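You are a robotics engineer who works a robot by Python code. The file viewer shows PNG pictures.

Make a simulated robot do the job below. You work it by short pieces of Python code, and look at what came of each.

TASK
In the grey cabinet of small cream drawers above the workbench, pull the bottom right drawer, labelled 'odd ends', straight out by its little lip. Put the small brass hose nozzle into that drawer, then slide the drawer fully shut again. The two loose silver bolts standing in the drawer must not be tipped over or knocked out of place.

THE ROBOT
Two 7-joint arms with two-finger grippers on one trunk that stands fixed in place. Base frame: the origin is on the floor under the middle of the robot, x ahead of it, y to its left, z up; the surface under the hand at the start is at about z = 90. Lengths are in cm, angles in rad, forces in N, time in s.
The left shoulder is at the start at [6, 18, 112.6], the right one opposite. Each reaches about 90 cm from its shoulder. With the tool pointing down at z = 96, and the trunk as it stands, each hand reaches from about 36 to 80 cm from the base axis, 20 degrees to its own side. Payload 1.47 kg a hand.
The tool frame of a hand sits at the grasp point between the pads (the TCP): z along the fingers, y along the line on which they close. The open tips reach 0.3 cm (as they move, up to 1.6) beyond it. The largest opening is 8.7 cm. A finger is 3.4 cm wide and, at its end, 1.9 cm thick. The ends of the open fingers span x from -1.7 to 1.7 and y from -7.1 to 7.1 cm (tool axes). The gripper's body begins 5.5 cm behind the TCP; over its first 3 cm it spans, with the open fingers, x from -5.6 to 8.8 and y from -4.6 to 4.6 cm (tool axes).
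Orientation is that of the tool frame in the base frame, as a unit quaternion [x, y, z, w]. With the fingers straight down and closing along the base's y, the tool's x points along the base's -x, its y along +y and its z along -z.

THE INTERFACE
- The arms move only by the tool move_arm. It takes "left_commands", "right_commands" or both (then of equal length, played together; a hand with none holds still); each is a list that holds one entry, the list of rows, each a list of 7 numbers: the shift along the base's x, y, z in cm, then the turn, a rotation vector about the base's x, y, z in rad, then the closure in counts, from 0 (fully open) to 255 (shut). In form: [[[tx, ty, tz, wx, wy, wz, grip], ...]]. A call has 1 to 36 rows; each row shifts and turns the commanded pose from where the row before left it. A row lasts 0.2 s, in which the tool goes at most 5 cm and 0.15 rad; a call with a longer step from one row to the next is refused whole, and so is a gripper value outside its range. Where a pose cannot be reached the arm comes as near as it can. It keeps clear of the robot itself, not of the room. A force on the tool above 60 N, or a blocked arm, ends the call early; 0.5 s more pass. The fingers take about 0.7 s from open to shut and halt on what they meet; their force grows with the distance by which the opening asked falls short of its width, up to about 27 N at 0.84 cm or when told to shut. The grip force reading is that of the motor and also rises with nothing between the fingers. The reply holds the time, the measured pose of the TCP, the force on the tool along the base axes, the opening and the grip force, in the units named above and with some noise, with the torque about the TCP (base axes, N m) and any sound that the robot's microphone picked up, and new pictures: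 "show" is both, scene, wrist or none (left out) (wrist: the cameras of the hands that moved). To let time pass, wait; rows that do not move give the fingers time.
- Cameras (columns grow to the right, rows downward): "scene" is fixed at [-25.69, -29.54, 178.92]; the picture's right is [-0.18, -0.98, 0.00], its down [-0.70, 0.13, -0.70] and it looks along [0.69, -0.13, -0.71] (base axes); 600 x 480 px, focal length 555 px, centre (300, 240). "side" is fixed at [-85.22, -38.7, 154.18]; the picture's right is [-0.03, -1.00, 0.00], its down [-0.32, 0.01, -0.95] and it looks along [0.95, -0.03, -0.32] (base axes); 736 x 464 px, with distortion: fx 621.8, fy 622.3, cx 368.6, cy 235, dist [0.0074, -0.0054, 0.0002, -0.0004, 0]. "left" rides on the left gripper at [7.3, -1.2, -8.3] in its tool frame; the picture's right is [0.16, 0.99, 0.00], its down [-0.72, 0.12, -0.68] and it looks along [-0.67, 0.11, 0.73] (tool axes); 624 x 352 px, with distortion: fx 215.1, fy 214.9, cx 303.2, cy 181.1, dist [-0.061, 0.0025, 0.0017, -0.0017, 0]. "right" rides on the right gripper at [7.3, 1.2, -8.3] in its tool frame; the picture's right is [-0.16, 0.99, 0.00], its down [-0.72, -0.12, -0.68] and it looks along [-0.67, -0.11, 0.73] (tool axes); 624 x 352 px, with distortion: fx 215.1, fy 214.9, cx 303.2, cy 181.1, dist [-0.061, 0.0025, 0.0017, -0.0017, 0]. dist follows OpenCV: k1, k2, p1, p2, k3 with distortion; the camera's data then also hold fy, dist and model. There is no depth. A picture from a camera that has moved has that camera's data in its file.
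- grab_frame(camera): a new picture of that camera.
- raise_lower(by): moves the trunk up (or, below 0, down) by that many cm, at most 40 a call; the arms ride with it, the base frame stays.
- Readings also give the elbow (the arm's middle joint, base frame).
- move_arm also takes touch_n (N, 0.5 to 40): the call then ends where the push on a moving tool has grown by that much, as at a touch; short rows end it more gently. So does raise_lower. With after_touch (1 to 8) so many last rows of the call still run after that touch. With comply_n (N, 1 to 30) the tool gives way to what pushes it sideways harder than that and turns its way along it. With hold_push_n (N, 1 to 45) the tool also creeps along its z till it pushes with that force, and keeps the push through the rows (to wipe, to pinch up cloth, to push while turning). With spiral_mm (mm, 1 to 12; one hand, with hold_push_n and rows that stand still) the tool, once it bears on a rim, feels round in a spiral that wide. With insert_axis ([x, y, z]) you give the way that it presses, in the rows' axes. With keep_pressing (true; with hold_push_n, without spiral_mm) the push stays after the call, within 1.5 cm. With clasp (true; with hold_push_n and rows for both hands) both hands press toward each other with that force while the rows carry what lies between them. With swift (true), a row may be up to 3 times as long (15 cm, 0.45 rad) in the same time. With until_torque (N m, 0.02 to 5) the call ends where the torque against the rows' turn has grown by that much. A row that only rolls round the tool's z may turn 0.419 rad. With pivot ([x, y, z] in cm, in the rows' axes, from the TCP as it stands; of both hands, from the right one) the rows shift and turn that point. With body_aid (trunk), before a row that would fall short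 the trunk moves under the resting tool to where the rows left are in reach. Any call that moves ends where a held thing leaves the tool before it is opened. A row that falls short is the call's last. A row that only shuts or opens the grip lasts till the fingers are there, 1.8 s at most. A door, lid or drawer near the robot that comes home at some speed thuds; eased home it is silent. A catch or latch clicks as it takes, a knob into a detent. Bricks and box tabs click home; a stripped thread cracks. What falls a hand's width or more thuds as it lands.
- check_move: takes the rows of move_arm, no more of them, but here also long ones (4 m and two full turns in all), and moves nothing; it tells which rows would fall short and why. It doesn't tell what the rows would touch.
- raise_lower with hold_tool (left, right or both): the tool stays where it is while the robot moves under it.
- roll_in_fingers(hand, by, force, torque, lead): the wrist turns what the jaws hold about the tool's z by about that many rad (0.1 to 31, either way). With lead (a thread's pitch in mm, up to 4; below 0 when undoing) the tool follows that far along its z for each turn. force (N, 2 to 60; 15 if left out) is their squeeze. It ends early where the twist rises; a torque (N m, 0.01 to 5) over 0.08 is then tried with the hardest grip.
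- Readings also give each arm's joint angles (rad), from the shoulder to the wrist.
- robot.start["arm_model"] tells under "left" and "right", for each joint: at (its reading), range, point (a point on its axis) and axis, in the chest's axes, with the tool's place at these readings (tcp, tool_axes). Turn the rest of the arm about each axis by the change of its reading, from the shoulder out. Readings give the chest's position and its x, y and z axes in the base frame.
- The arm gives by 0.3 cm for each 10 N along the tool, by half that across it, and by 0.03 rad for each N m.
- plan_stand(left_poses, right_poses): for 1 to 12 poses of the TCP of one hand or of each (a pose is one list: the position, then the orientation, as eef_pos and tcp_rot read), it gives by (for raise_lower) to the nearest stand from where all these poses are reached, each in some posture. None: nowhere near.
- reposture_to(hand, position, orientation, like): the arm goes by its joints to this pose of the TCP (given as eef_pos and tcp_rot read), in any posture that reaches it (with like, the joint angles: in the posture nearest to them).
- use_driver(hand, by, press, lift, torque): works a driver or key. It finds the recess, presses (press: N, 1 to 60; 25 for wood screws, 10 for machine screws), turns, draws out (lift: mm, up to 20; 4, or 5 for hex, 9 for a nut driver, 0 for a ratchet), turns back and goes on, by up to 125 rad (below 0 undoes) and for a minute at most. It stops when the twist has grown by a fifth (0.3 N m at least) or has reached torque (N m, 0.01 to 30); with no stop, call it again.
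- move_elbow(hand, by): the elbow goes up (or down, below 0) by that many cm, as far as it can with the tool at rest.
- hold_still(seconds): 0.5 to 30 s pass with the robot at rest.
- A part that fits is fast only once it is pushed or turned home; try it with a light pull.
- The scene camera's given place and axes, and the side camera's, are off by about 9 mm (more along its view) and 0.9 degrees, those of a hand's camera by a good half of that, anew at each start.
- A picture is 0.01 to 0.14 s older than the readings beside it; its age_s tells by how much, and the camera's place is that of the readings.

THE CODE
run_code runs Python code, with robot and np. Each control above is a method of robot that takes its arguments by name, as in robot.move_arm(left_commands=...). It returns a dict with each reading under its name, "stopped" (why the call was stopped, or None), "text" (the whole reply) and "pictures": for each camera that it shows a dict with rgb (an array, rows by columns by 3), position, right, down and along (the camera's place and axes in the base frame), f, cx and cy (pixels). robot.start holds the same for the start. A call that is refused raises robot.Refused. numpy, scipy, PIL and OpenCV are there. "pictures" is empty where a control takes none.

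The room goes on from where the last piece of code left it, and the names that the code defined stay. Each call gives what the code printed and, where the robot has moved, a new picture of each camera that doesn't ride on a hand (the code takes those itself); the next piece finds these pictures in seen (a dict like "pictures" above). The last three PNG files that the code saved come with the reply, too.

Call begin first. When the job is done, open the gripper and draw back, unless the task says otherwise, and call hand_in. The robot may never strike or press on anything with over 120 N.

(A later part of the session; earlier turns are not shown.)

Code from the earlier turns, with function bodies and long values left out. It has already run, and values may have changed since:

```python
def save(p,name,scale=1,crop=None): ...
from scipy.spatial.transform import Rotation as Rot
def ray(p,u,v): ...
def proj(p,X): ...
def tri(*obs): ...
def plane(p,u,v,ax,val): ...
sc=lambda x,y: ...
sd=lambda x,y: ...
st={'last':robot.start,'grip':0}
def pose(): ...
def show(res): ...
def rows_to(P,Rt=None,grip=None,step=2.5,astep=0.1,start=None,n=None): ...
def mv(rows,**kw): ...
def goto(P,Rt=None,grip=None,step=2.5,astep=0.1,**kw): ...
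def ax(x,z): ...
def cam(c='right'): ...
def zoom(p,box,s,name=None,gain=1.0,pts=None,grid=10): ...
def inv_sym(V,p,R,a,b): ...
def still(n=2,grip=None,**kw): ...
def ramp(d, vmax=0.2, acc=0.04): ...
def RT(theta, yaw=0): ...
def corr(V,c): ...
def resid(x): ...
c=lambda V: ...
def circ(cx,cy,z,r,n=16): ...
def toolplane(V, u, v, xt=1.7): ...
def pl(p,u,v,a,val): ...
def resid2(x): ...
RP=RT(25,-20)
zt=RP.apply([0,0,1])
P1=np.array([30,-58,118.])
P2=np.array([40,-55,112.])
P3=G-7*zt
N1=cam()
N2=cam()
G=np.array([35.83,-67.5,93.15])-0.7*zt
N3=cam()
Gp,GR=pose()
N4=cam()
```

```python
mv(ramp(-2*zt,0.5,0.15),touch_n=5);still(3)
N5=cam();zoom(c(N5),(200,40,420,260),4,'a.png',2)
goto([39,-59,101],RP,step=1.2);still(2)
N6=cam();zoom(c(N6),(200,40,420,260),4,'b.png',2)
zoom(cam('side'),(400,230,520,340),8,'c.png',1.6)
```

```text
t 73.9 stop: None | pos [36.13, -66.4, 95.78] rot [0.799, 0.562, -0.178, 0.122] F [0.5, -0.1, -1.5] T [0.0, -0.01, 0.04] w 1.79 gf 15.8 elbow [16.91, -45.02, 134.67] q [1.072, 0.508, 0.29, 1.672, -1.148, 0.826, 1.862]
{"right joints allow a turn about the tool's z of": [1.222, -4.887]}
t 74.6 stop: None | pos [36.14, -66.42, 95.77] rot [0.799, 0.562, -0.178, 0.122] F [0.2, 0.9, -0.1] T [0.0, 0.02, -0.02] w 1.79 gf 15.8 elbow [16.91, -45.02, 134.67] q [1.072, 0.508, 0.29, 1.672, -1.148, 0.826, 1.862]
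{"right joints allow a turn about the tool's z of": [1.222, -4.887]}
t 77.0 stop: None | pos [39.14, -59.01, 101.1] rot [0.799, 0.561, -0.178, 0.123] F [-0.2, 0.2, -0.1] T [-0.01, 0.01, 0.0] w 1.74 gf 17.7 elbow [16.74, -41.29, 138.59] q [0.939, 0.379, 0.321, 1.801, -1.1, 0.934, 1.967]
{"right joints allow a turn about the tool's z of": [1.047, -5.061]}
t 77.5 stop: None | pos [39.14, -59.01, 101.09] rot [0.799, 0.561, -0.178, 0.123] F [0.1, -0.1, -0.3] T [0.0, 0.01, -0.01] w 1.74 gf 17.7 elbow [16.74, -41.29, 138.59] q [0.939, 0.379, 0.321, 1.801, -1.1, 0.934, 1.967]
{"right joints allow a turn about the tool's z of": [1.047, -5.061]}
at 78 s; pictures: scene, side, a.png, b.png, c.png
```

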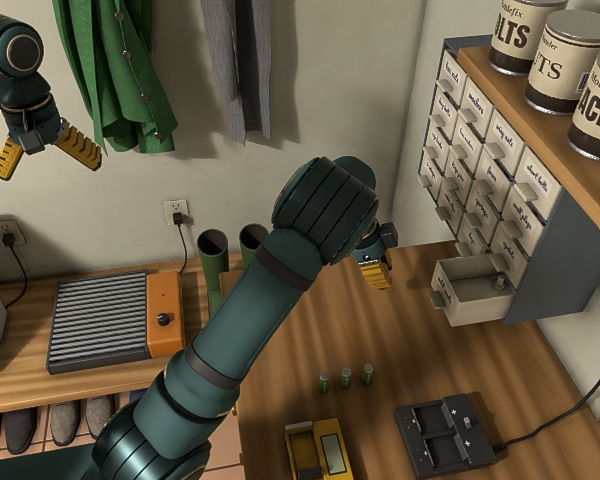

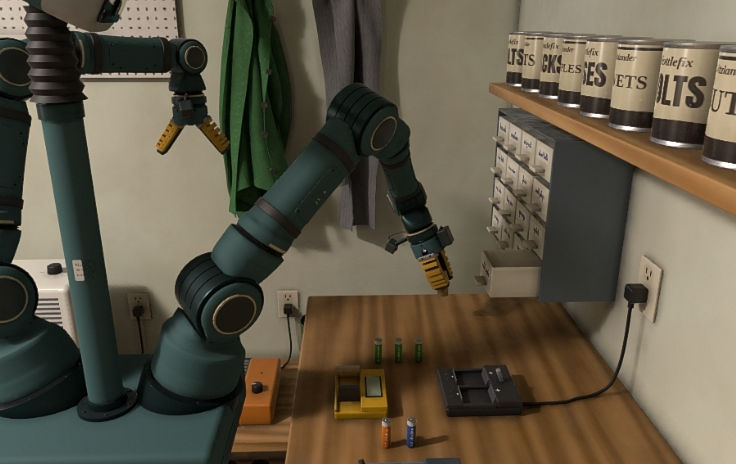

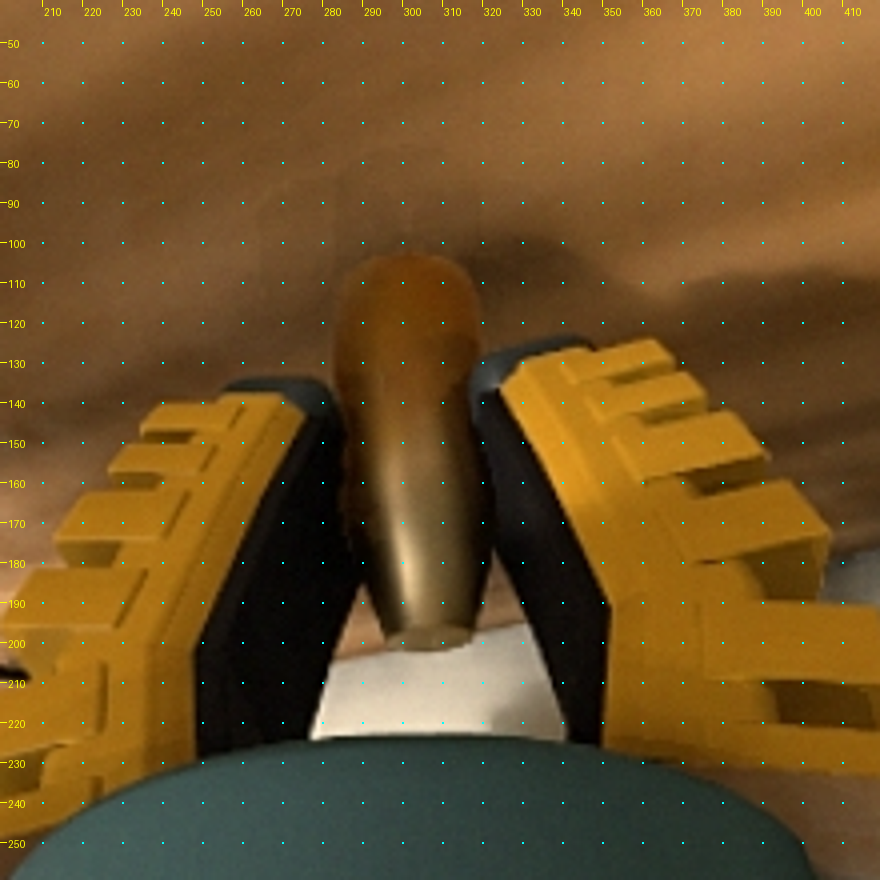

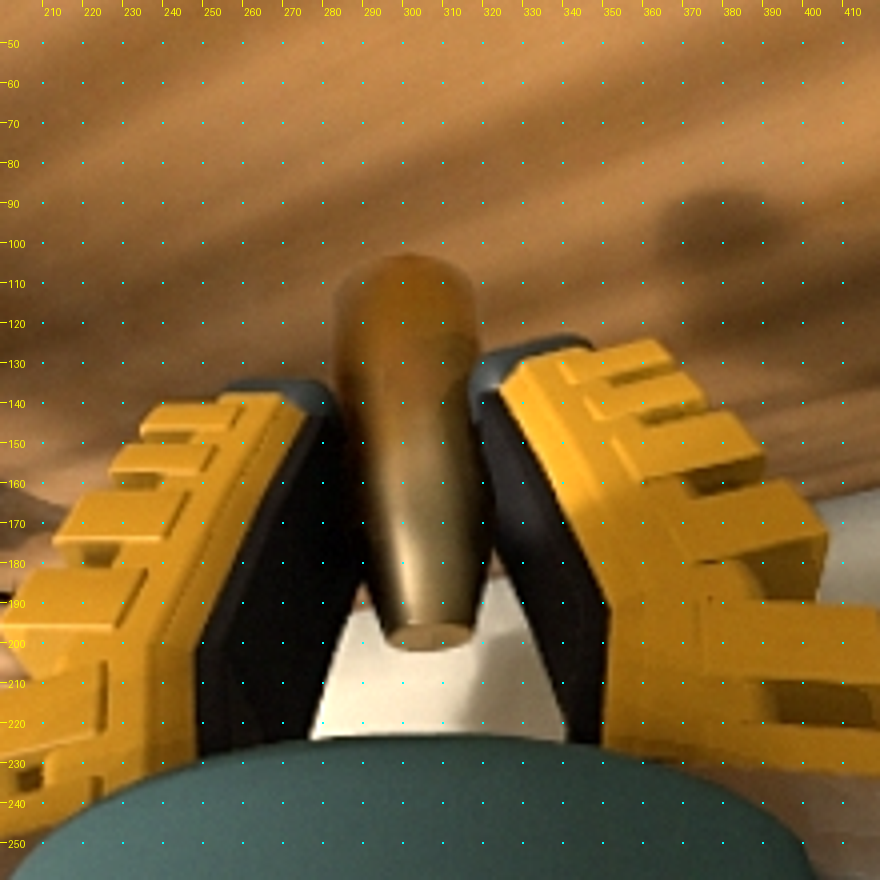

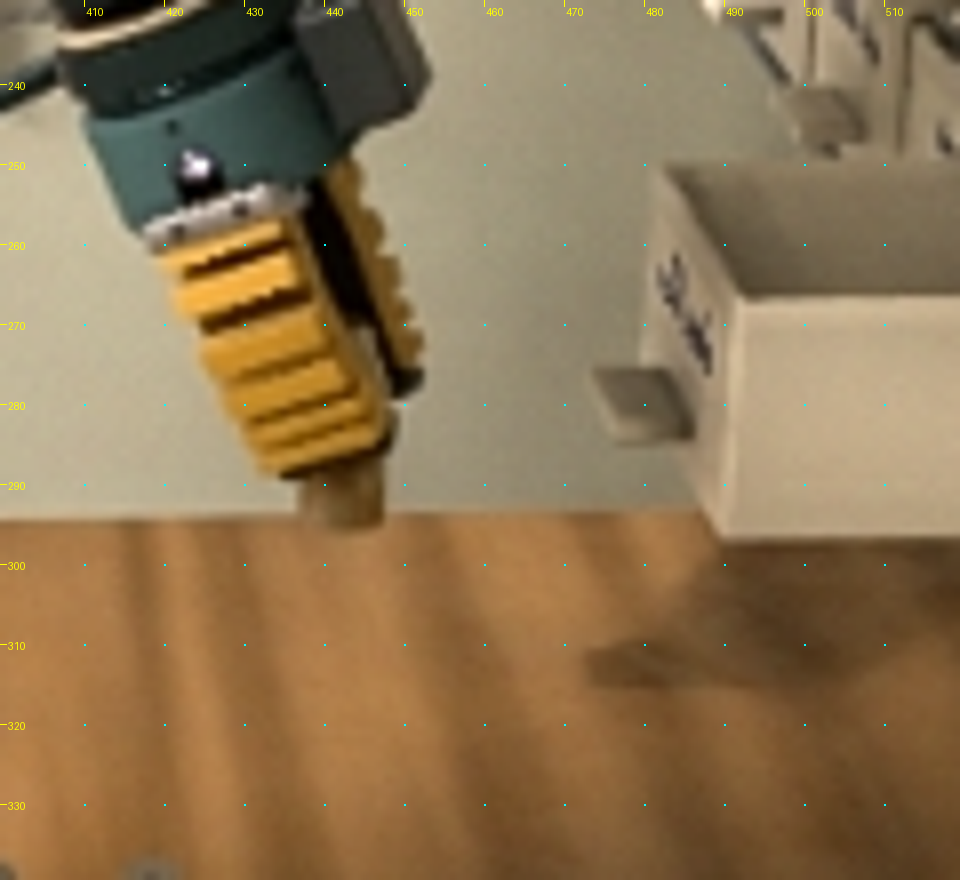

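```python
goto([38,-58,117],RP,step=2)
RD=Rot.from_euler('z',20,degrees=True)*GR
print((RD*RT(25).inv()).as_rotvec())
RD=RT(25)
goto([27.35,-62,117],RD,step=1.5,astep=0.05)
goto([27.35,-68.3,114.8],RD,step=0.8);still(2)
M1=cam();zoom(c(M1),(190,0,430,240),4,'a.png',2)
zoom(cam('side'),(420,150,560,310),6,'b.png',1.6)
zoom(cam('scene'),(420,200,540,330),8,'c.png',1.6)
```

```text
t 79.6 stop: None | pos [38.07, -58.02, 116.87] rot [0.8, 0.559, -0.177, 0.126] F [0.4, -0.2, -1.0] T [0.0, -0.03, 0.03] w 1.74 gf 17.8 elbow [12.22, -35.67, 144.03] q [0.944, 0.129, 0.405, 1.686, -0.852, 1.176, 1.677]
{"right joints allow a turn about the tool's z of": [1.222, -4.712]}
[0.00151769 0.00511424 0.00311703]
t 81.6 stop: None | pos [27.29, -62.14, 116.93] rot [0.694, 0.687, -0.152, 0.155] F [0.2, 0.2, -1.2] T [0.0, 0.01, 0.0] w 1.74 gf 16.6 elbow [6.55, -30.27, 147.09] q [1.105, -0.101, 0.197, 1.894, -0.632, 0.789, 1.0]
{"right joints allow a turn about the tool's z of": [2.094, -4.014]}
t 83.8 stop: None | pos [27.35, -68.08, 114.94] rot [0.687, 0.694, -0.152, 0.153] F [0.2, -0.2, -0.7] T [0.04, -0.06, -0.01] w 1.74 gf 17.2 elbow [8.75, -34.86, 144.71] q [1.129, 0.045, 0.145, 1.731, -0.604, 0.764, 0.888]
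{"right joints allow a turn about the tool's z of": [2.094, -3.84]}
t 84.3 stop: None | pos [27.38, -68.04, 114.84] rot [0.687, 0.694, -0.152, 0.153] F [0.6, 0.2, -0.6] T [-0.04, -0.01, 0.01] w 1.74 gf 17.0 elbow [8.75, -34.86, 144.71] q [1.131, 0.045, 0.143, 1.733, -0.604, 0.763, 0.887]
{"right joints allow a turn about the tool's z of": [2.094, -3.84]}
at 84 s; pictures: scene, side, a.png, b.png, c.png
```

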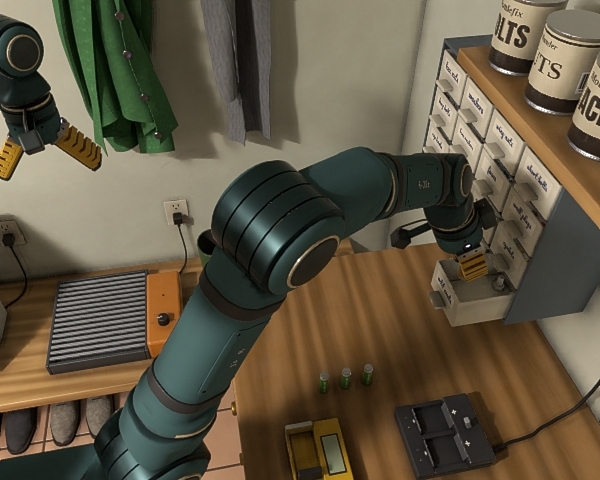

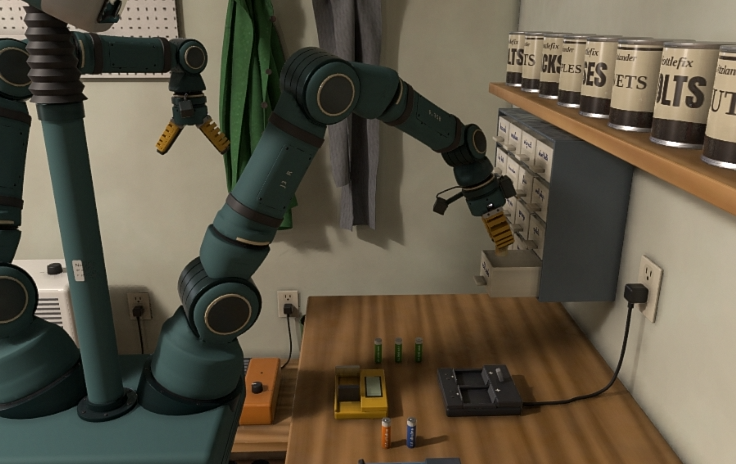

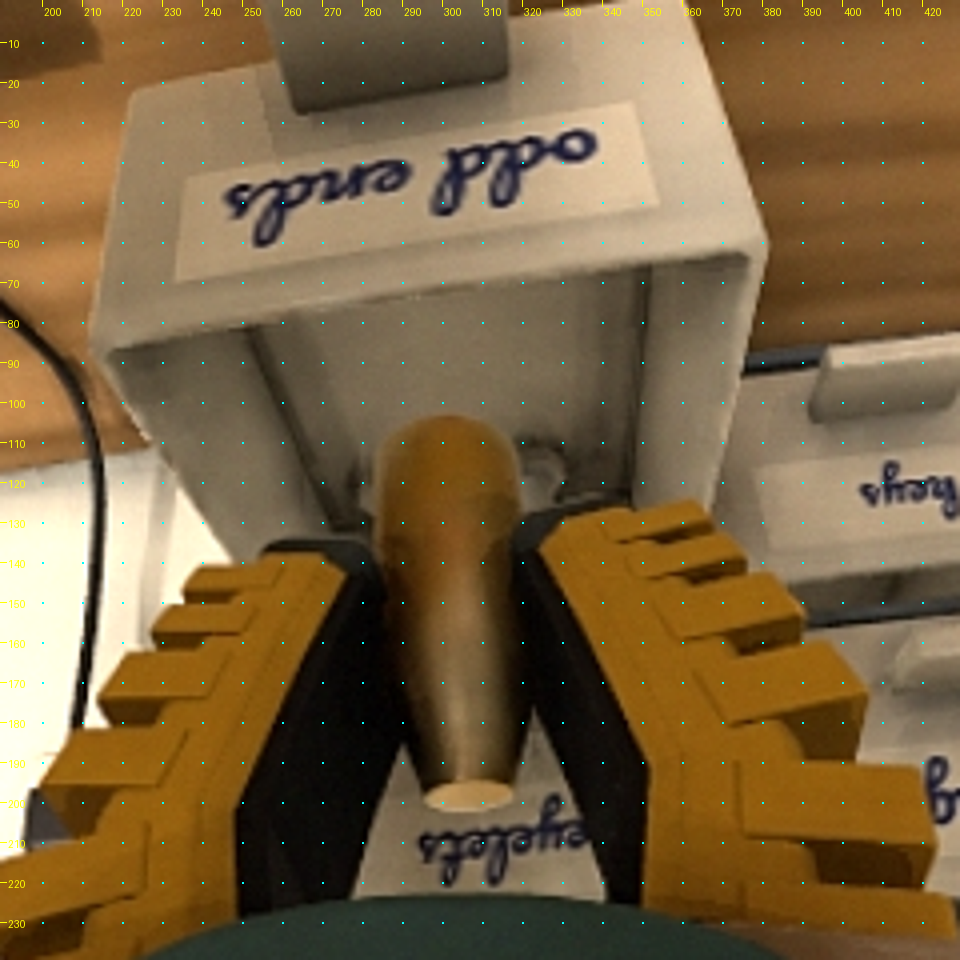

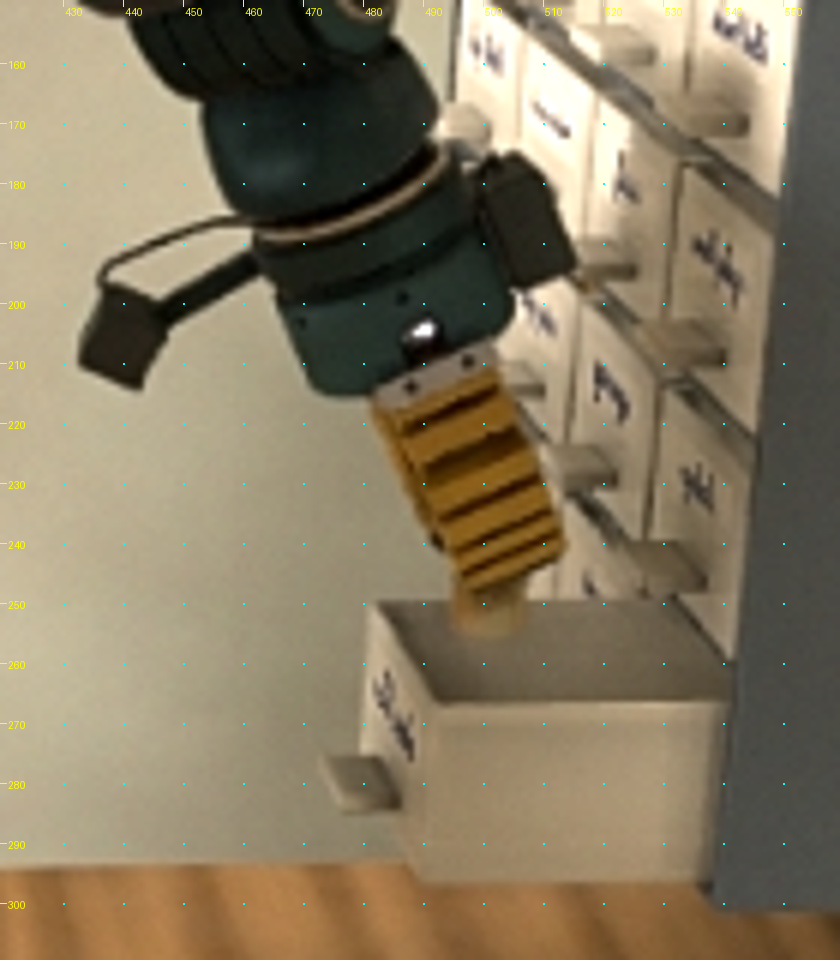

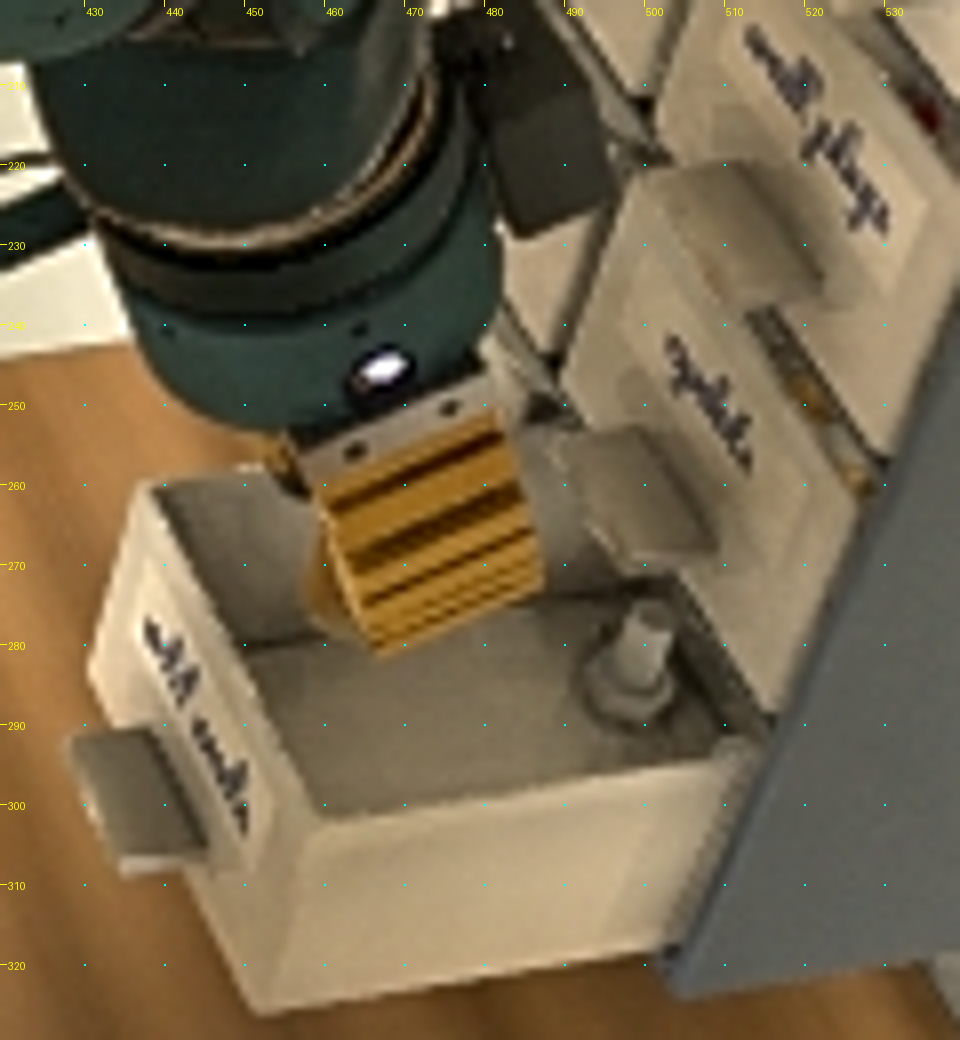

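```python
print('inner rim',plane(c(M1),216,87.5,2,109.9),plane(c(M1),376.5,63,2,109.9))
goto([27.3,-69.1,111],RD,step=0.4,touch_n=3);still(2)
M2=cam();zoom(c(M2),(160,60,460,260),4,'a.png',2)
zoom(cam('side'),(420,170,560,310),6,'b.png',1.6)
```

```text
inner rim [ 22.52 -65.95 109.9 ] [ 31.89 -65.97 109.9 ]
t 86.8 stop: None | pos [27.33, -69.26, 110.94] rot [0.691, 0.69, -0.153, 0.151] F [0.7, 0.2, 0.0] T [0.0, 0.02, 0.01] w 1.74 gf 17.0 elbow [9.83, -36.53, 144.02] q [1.133, 0.112, 0.119, 1.749, -0.651, 0.686, 0.939]
{"right joints allow a turn about the tool's z of": [2.094, -4.014]}
t 87.3 stop: None | pos [27.32, -69.25, 110.95] rot [0.691, 0.69, -0.153, 0.151] F [-0.6, -0.1, 0.5] T [0.03, 0.04, -0.04] w 1.74 gf 17.1 elbow [9.83, -36.53, 144.02] q [1.133, 0.112, 0.119, 1.749, -0.651, 0.686, 0.939]
{"right joints allow a turn about the tool's z of": [2.094, -4.014]}
at 87 s; pictures: scene, side, a.png, b.png
```

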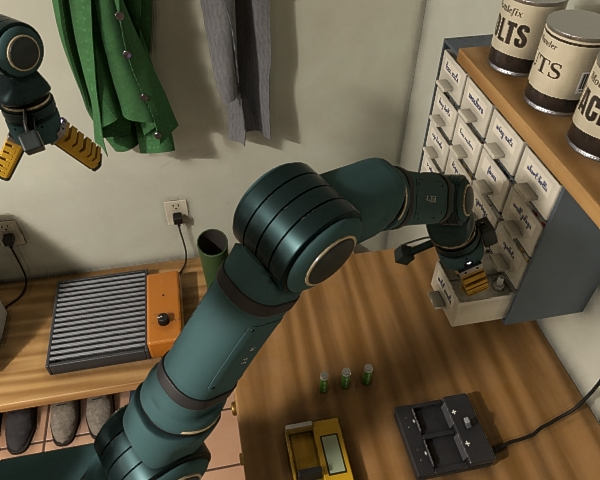

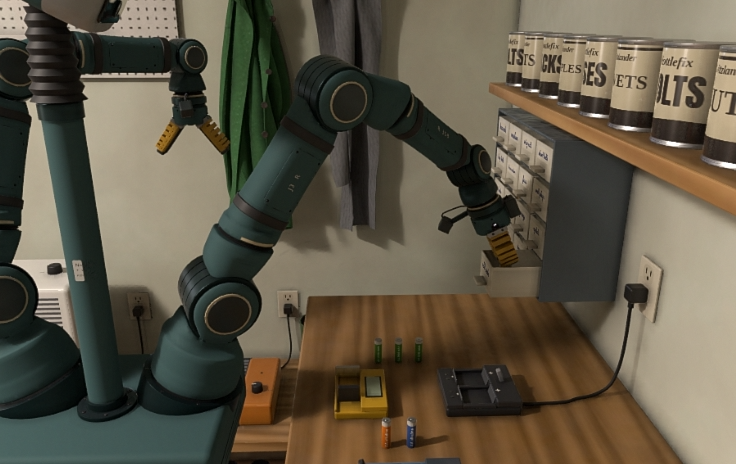

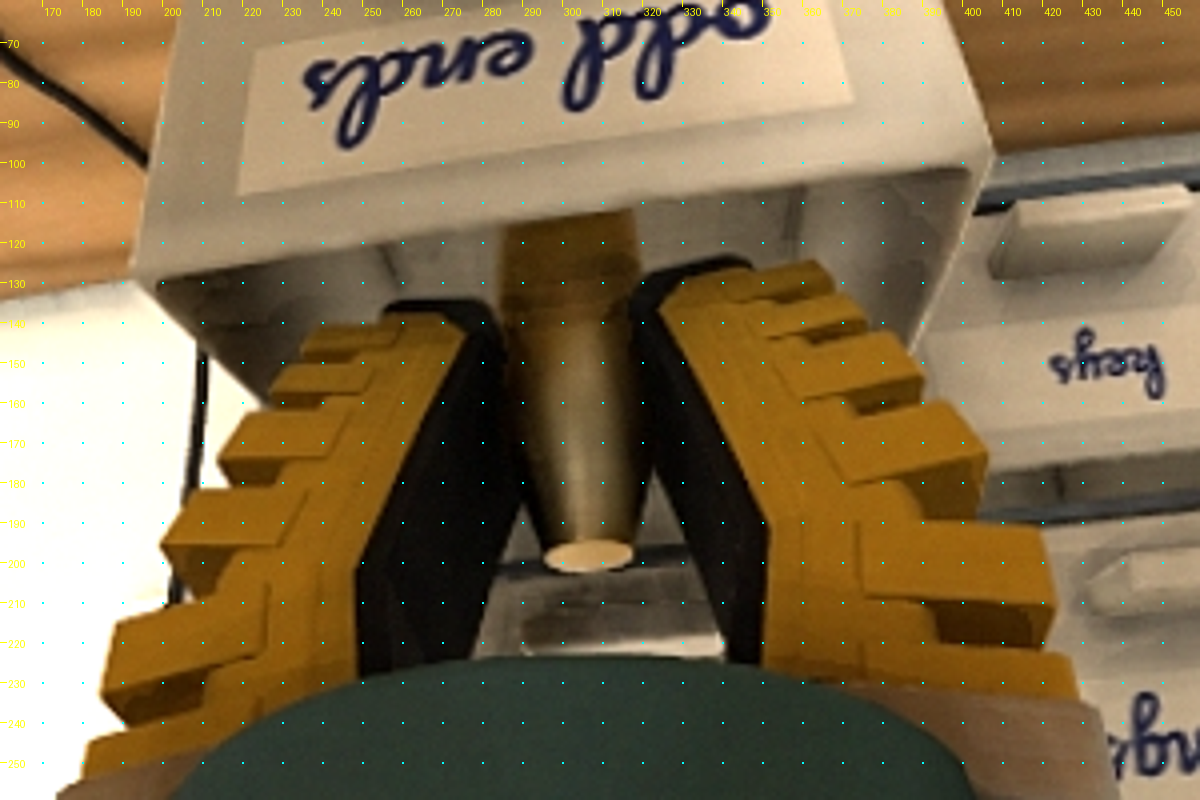

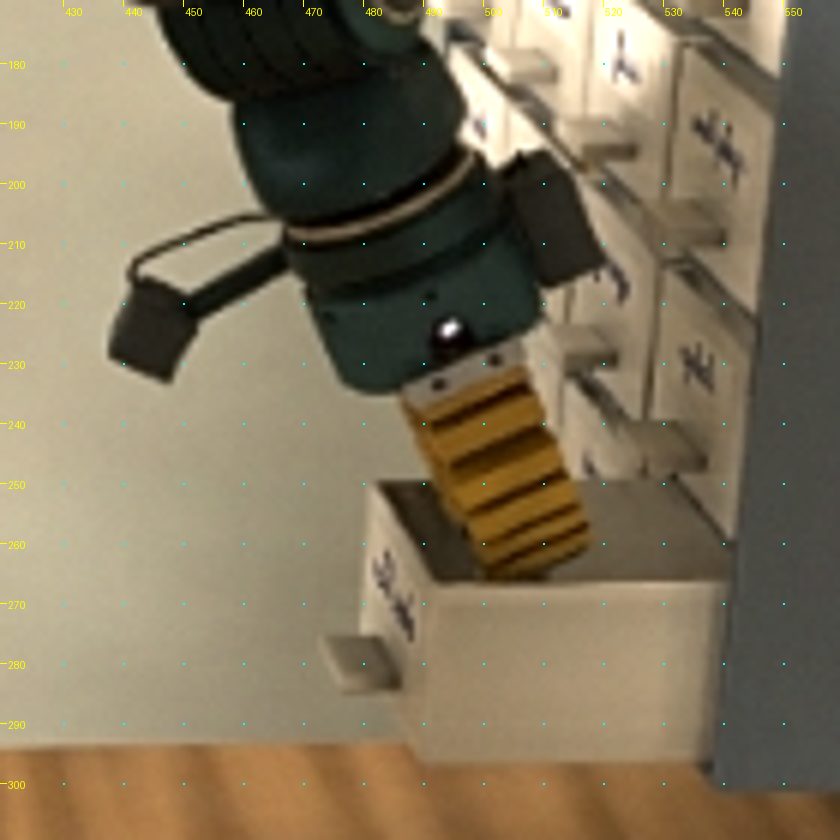

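```python
a_,b_=plane(c(M2),198.5,130,1,-65.97),plane(c(M2),401,101.5,1,-65.97);print(a_,b_,(a_+b_)/2)
xc=(a_[0]+b_[0])/2
goto([xc,-69.7,108.8],RD,step=0.2,touch_n=2.5);still(3)
M3=cam();zoom(c(M3),(160,60,460,260),4,'a.png',2)
zoom(cam('side'),(420,170,560,310),6,'b.png',1.6)
zoom(cam('scene'),(420,200,540,330),8,'c.png',1.6)
```

```text
[ 22.72 -65.97 110.03] [ 31.88 -65.97 110.06] [ 27.3   -65.97  110.045]
t 89.9 stop: None | pos [27.34, -69.56, 108.89] rot [0.689, 0.691, -0.156, 0.154] F [-0.1, -0.5, -0.3] T [-0.02, 0.02, 0.01] w 1.74 gf 17.0 elbow [10.31, -37.44, 143.12] q [1.126, 0.147, 0.099, 1.766, -0.698, 0.635, 0.984]
{"right joints allow a turn about the tool's z of": [2.094, -4.014]}
t 90.6 stop: None | pos [27.34, -69.55, 108.91] rot [0.689, 0.691, -0.156, 0.154] F [0.1, -0.4, -1.3] T [0.01, -0.02, 0.01] w 1.74 gf 17.5 elbow [10.31, -37.44, 143.12] q [1.126, 0.145, 0.099, 1.766, -0.698, 0.635, 0.984]
{"right joints allow a turn about the tool's z of": [2.094, -4.014]}
at 91 s; pictures: scene, side, a.png, b.png, c.png
```

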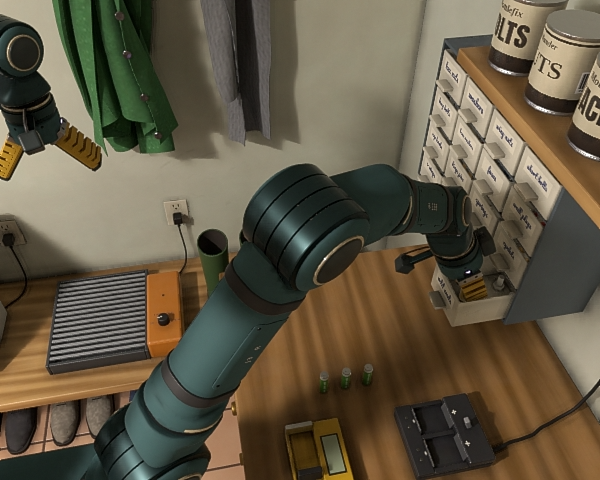

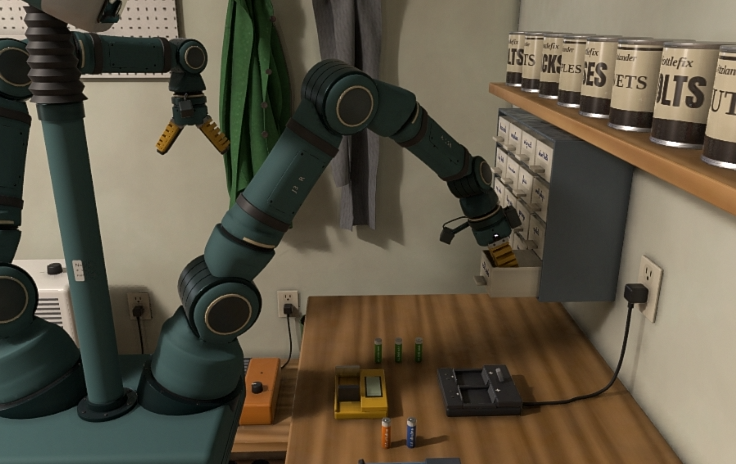

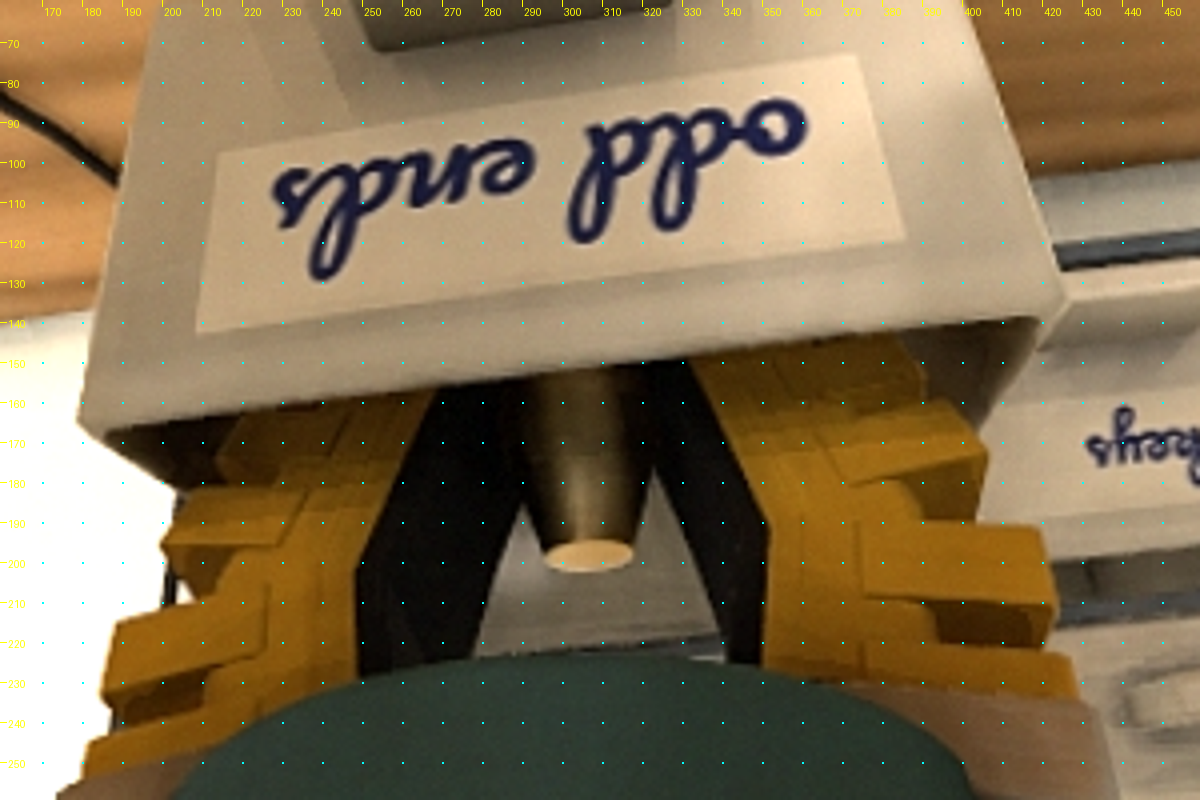

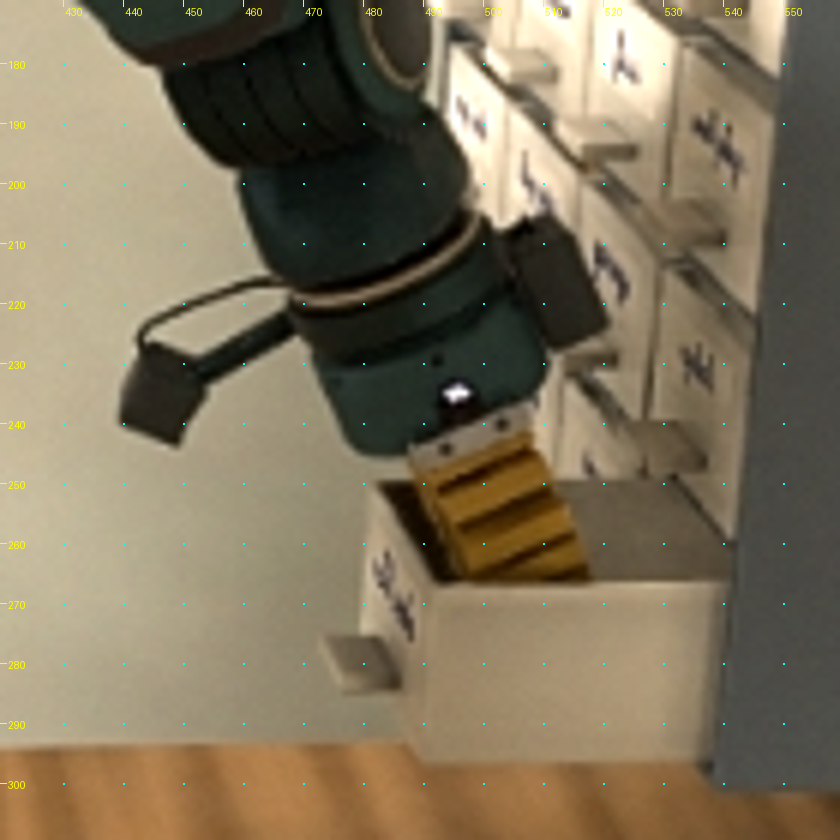

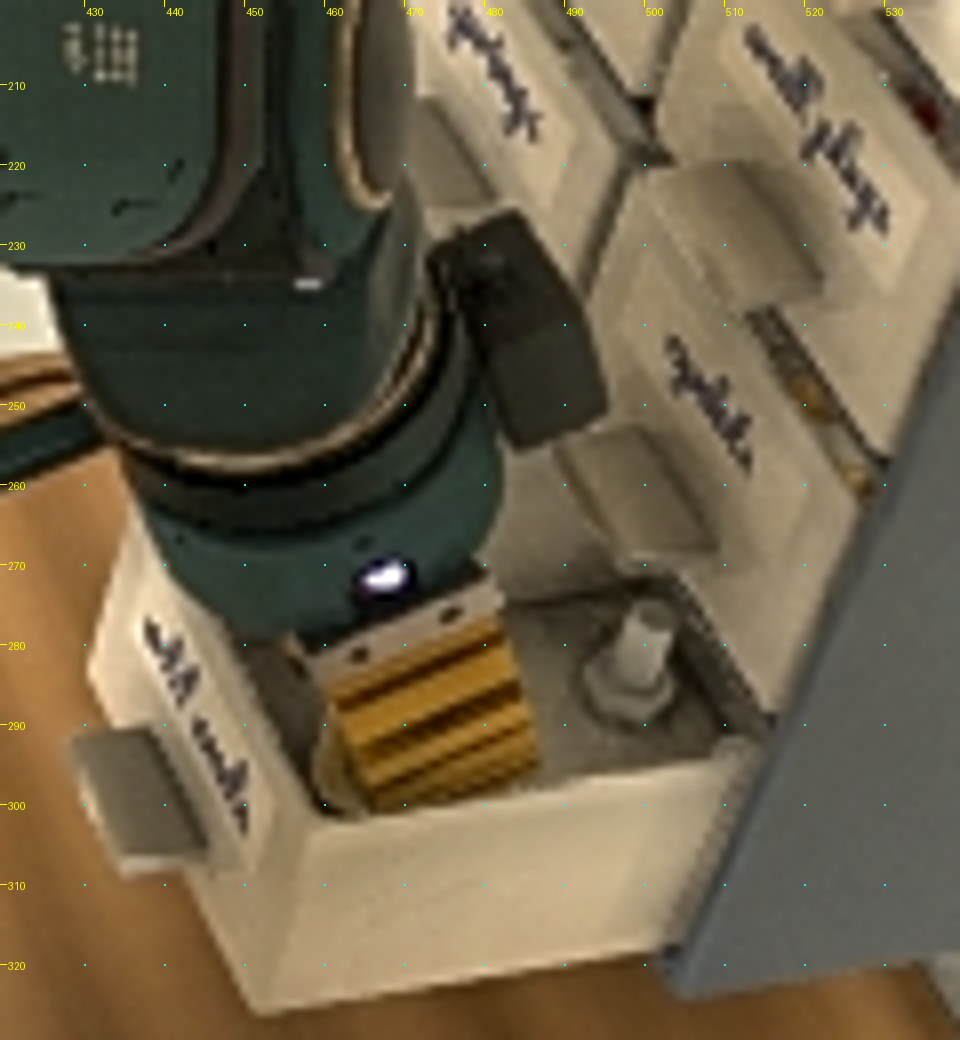

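```python
mv([[0,-0.1,-0.08,0,0,0,222]]*3,touch_n=2.5)
mv([[0,0,-0.06,0,0,0,222]]*18,touch_n=2.5)
res=robot.hold_still(seconds=1.0);st['last']=res;show(res)
M4=cam();zoom(c(M4),(160,60,460,260),4,'a.png',2)
zoom(cam('side'),(420,170,560,310),6,'b.png',1.6)
```

```text
t 91.9 stop: None | pos [27.24, -69.96, 108.71] rot [0.689, 0.691, -0.156, 0.154] F [0.0, 0.5, -0.6] T [0.03, 0.0, -0.01] w 1.74 gf 16.5 elbow [10.42, -37.96, 142.98] q [1.127, 0.155, 0.098, 1.758, -0.696, 0.632, 0.981]
{"right joints allow a turn about the tool's z of": [2.094, -4.014]}
t 94.3 stop: stopped in row 10 (right hand): the force on the tool changed by as much as was asked; the commanded pose now lies on the row's line, as far along as the tool got | pos [27.35, -69.93, 108.3] rot [0.689, 0.691, -0.156, 0.154] F [0.2, -0.3, 0.2] T [0.01, 0.0, -0.01] w 1.74 gf 17.1 elbow [10.36, -37.9, 142.78] q [1.124, 0.161, 0.094, 1.763, -0.707, 0.623, 0.993]
{"right joints allow a turn about the tool's z of": [2.094, -4.014], 'stopped in row 10 (right hand)': "the force on the tool changed by as much as was asked; the commanded pose now lies on the row's line, as far along as the tool got"}
t 95.3 stop: None | pos [27.35, -69.93, 108.3] rot [0.689, 0.691, -0.156, 0.154] F [-0.7, 0.2, 0.0] T [0.0, 0.02, 0.01] w 1.74 gf 17.1 elbow [10.36, -37.9, 142.78] q [1.124, 0.161, 0.094, 1.763, -0.705, 0.623, 0.993]
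at 95 s; pictures: scene, side, a.png, b.png
```

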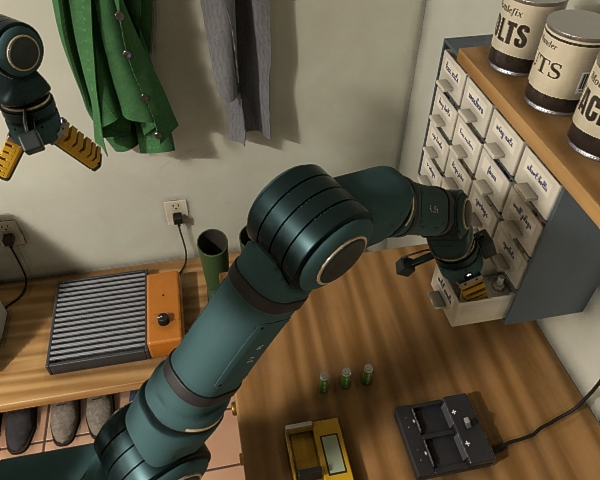

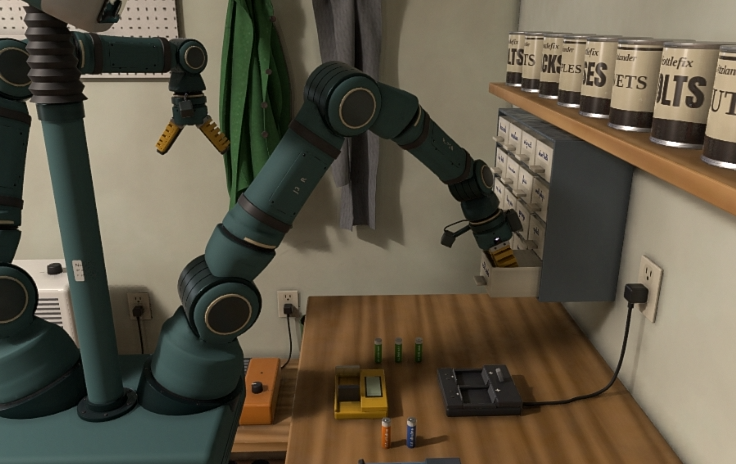

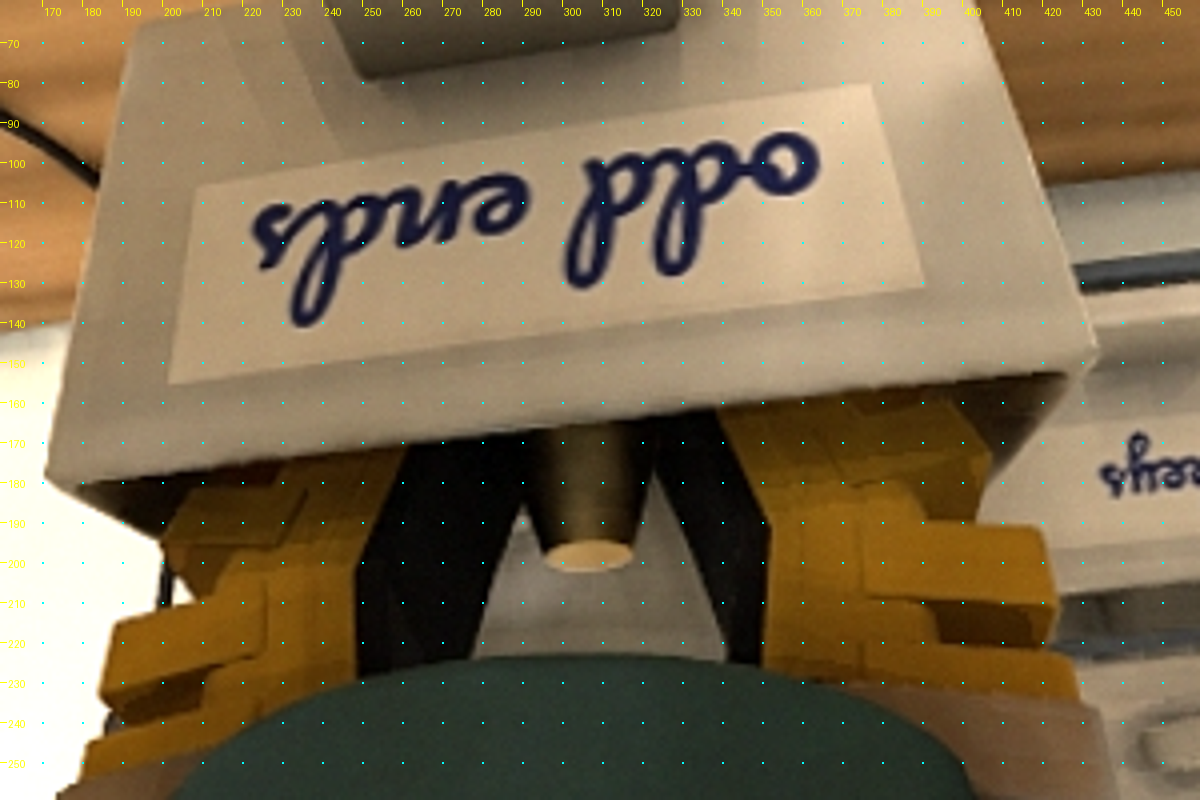

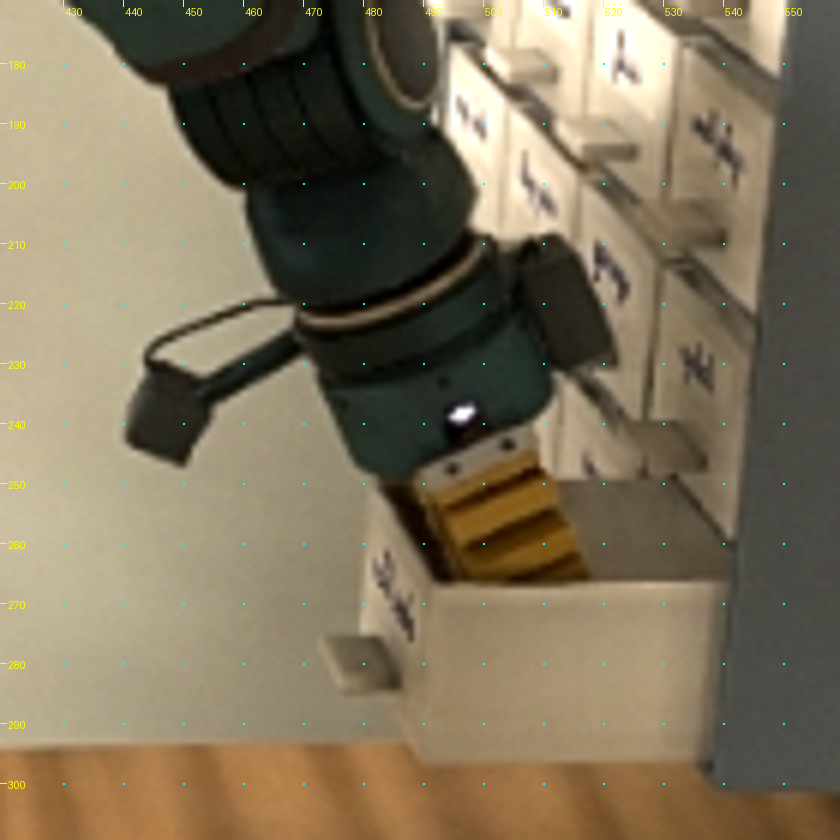

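```python
still(4,grip=200)
still(4,grip=183)
M5=cam();zoom(c(M5),(160,60,460,260),4,'a.png',2)
zoom(cam('scene'),(420,200,540,330),8,'c.png',1.6)
```

```text
t 96.4 stop: None | pos [27.35, -69.94, 108.3] rot [0.689, 0.691, -0.156, 0.154] F [-0.3, 0.3, 0.1] T [0.0, -0.03, -0.01] w 2.14 gf 7.7 elbow [10.36, -37.9, 142.78] q [1.124, 0.161, 0.094, 1.763, -0.705, 0.623, 0.991]
{"right joints allow a turn about the tool's z of": [2.094, -4.014]}
t 97.4 stop: None | pos [27.35, -69.94, 108.3] rot [0.689, 0.691, -0.156, 0.154] F [0.2, -0.3, -0.6] T [-0.03, 0.0, 0.04] w 2.61 gf 5.2 elbow [10.36, -37.9, 142.78] q [1.124, 0.161, 0.094, 1.763, -0.705, 0.623, 0.991]
{"right joints allow a turn about the tool's z of": [2.094, -4.014]}
at 97 s; pictures: scene, side, a.png, c.png
```

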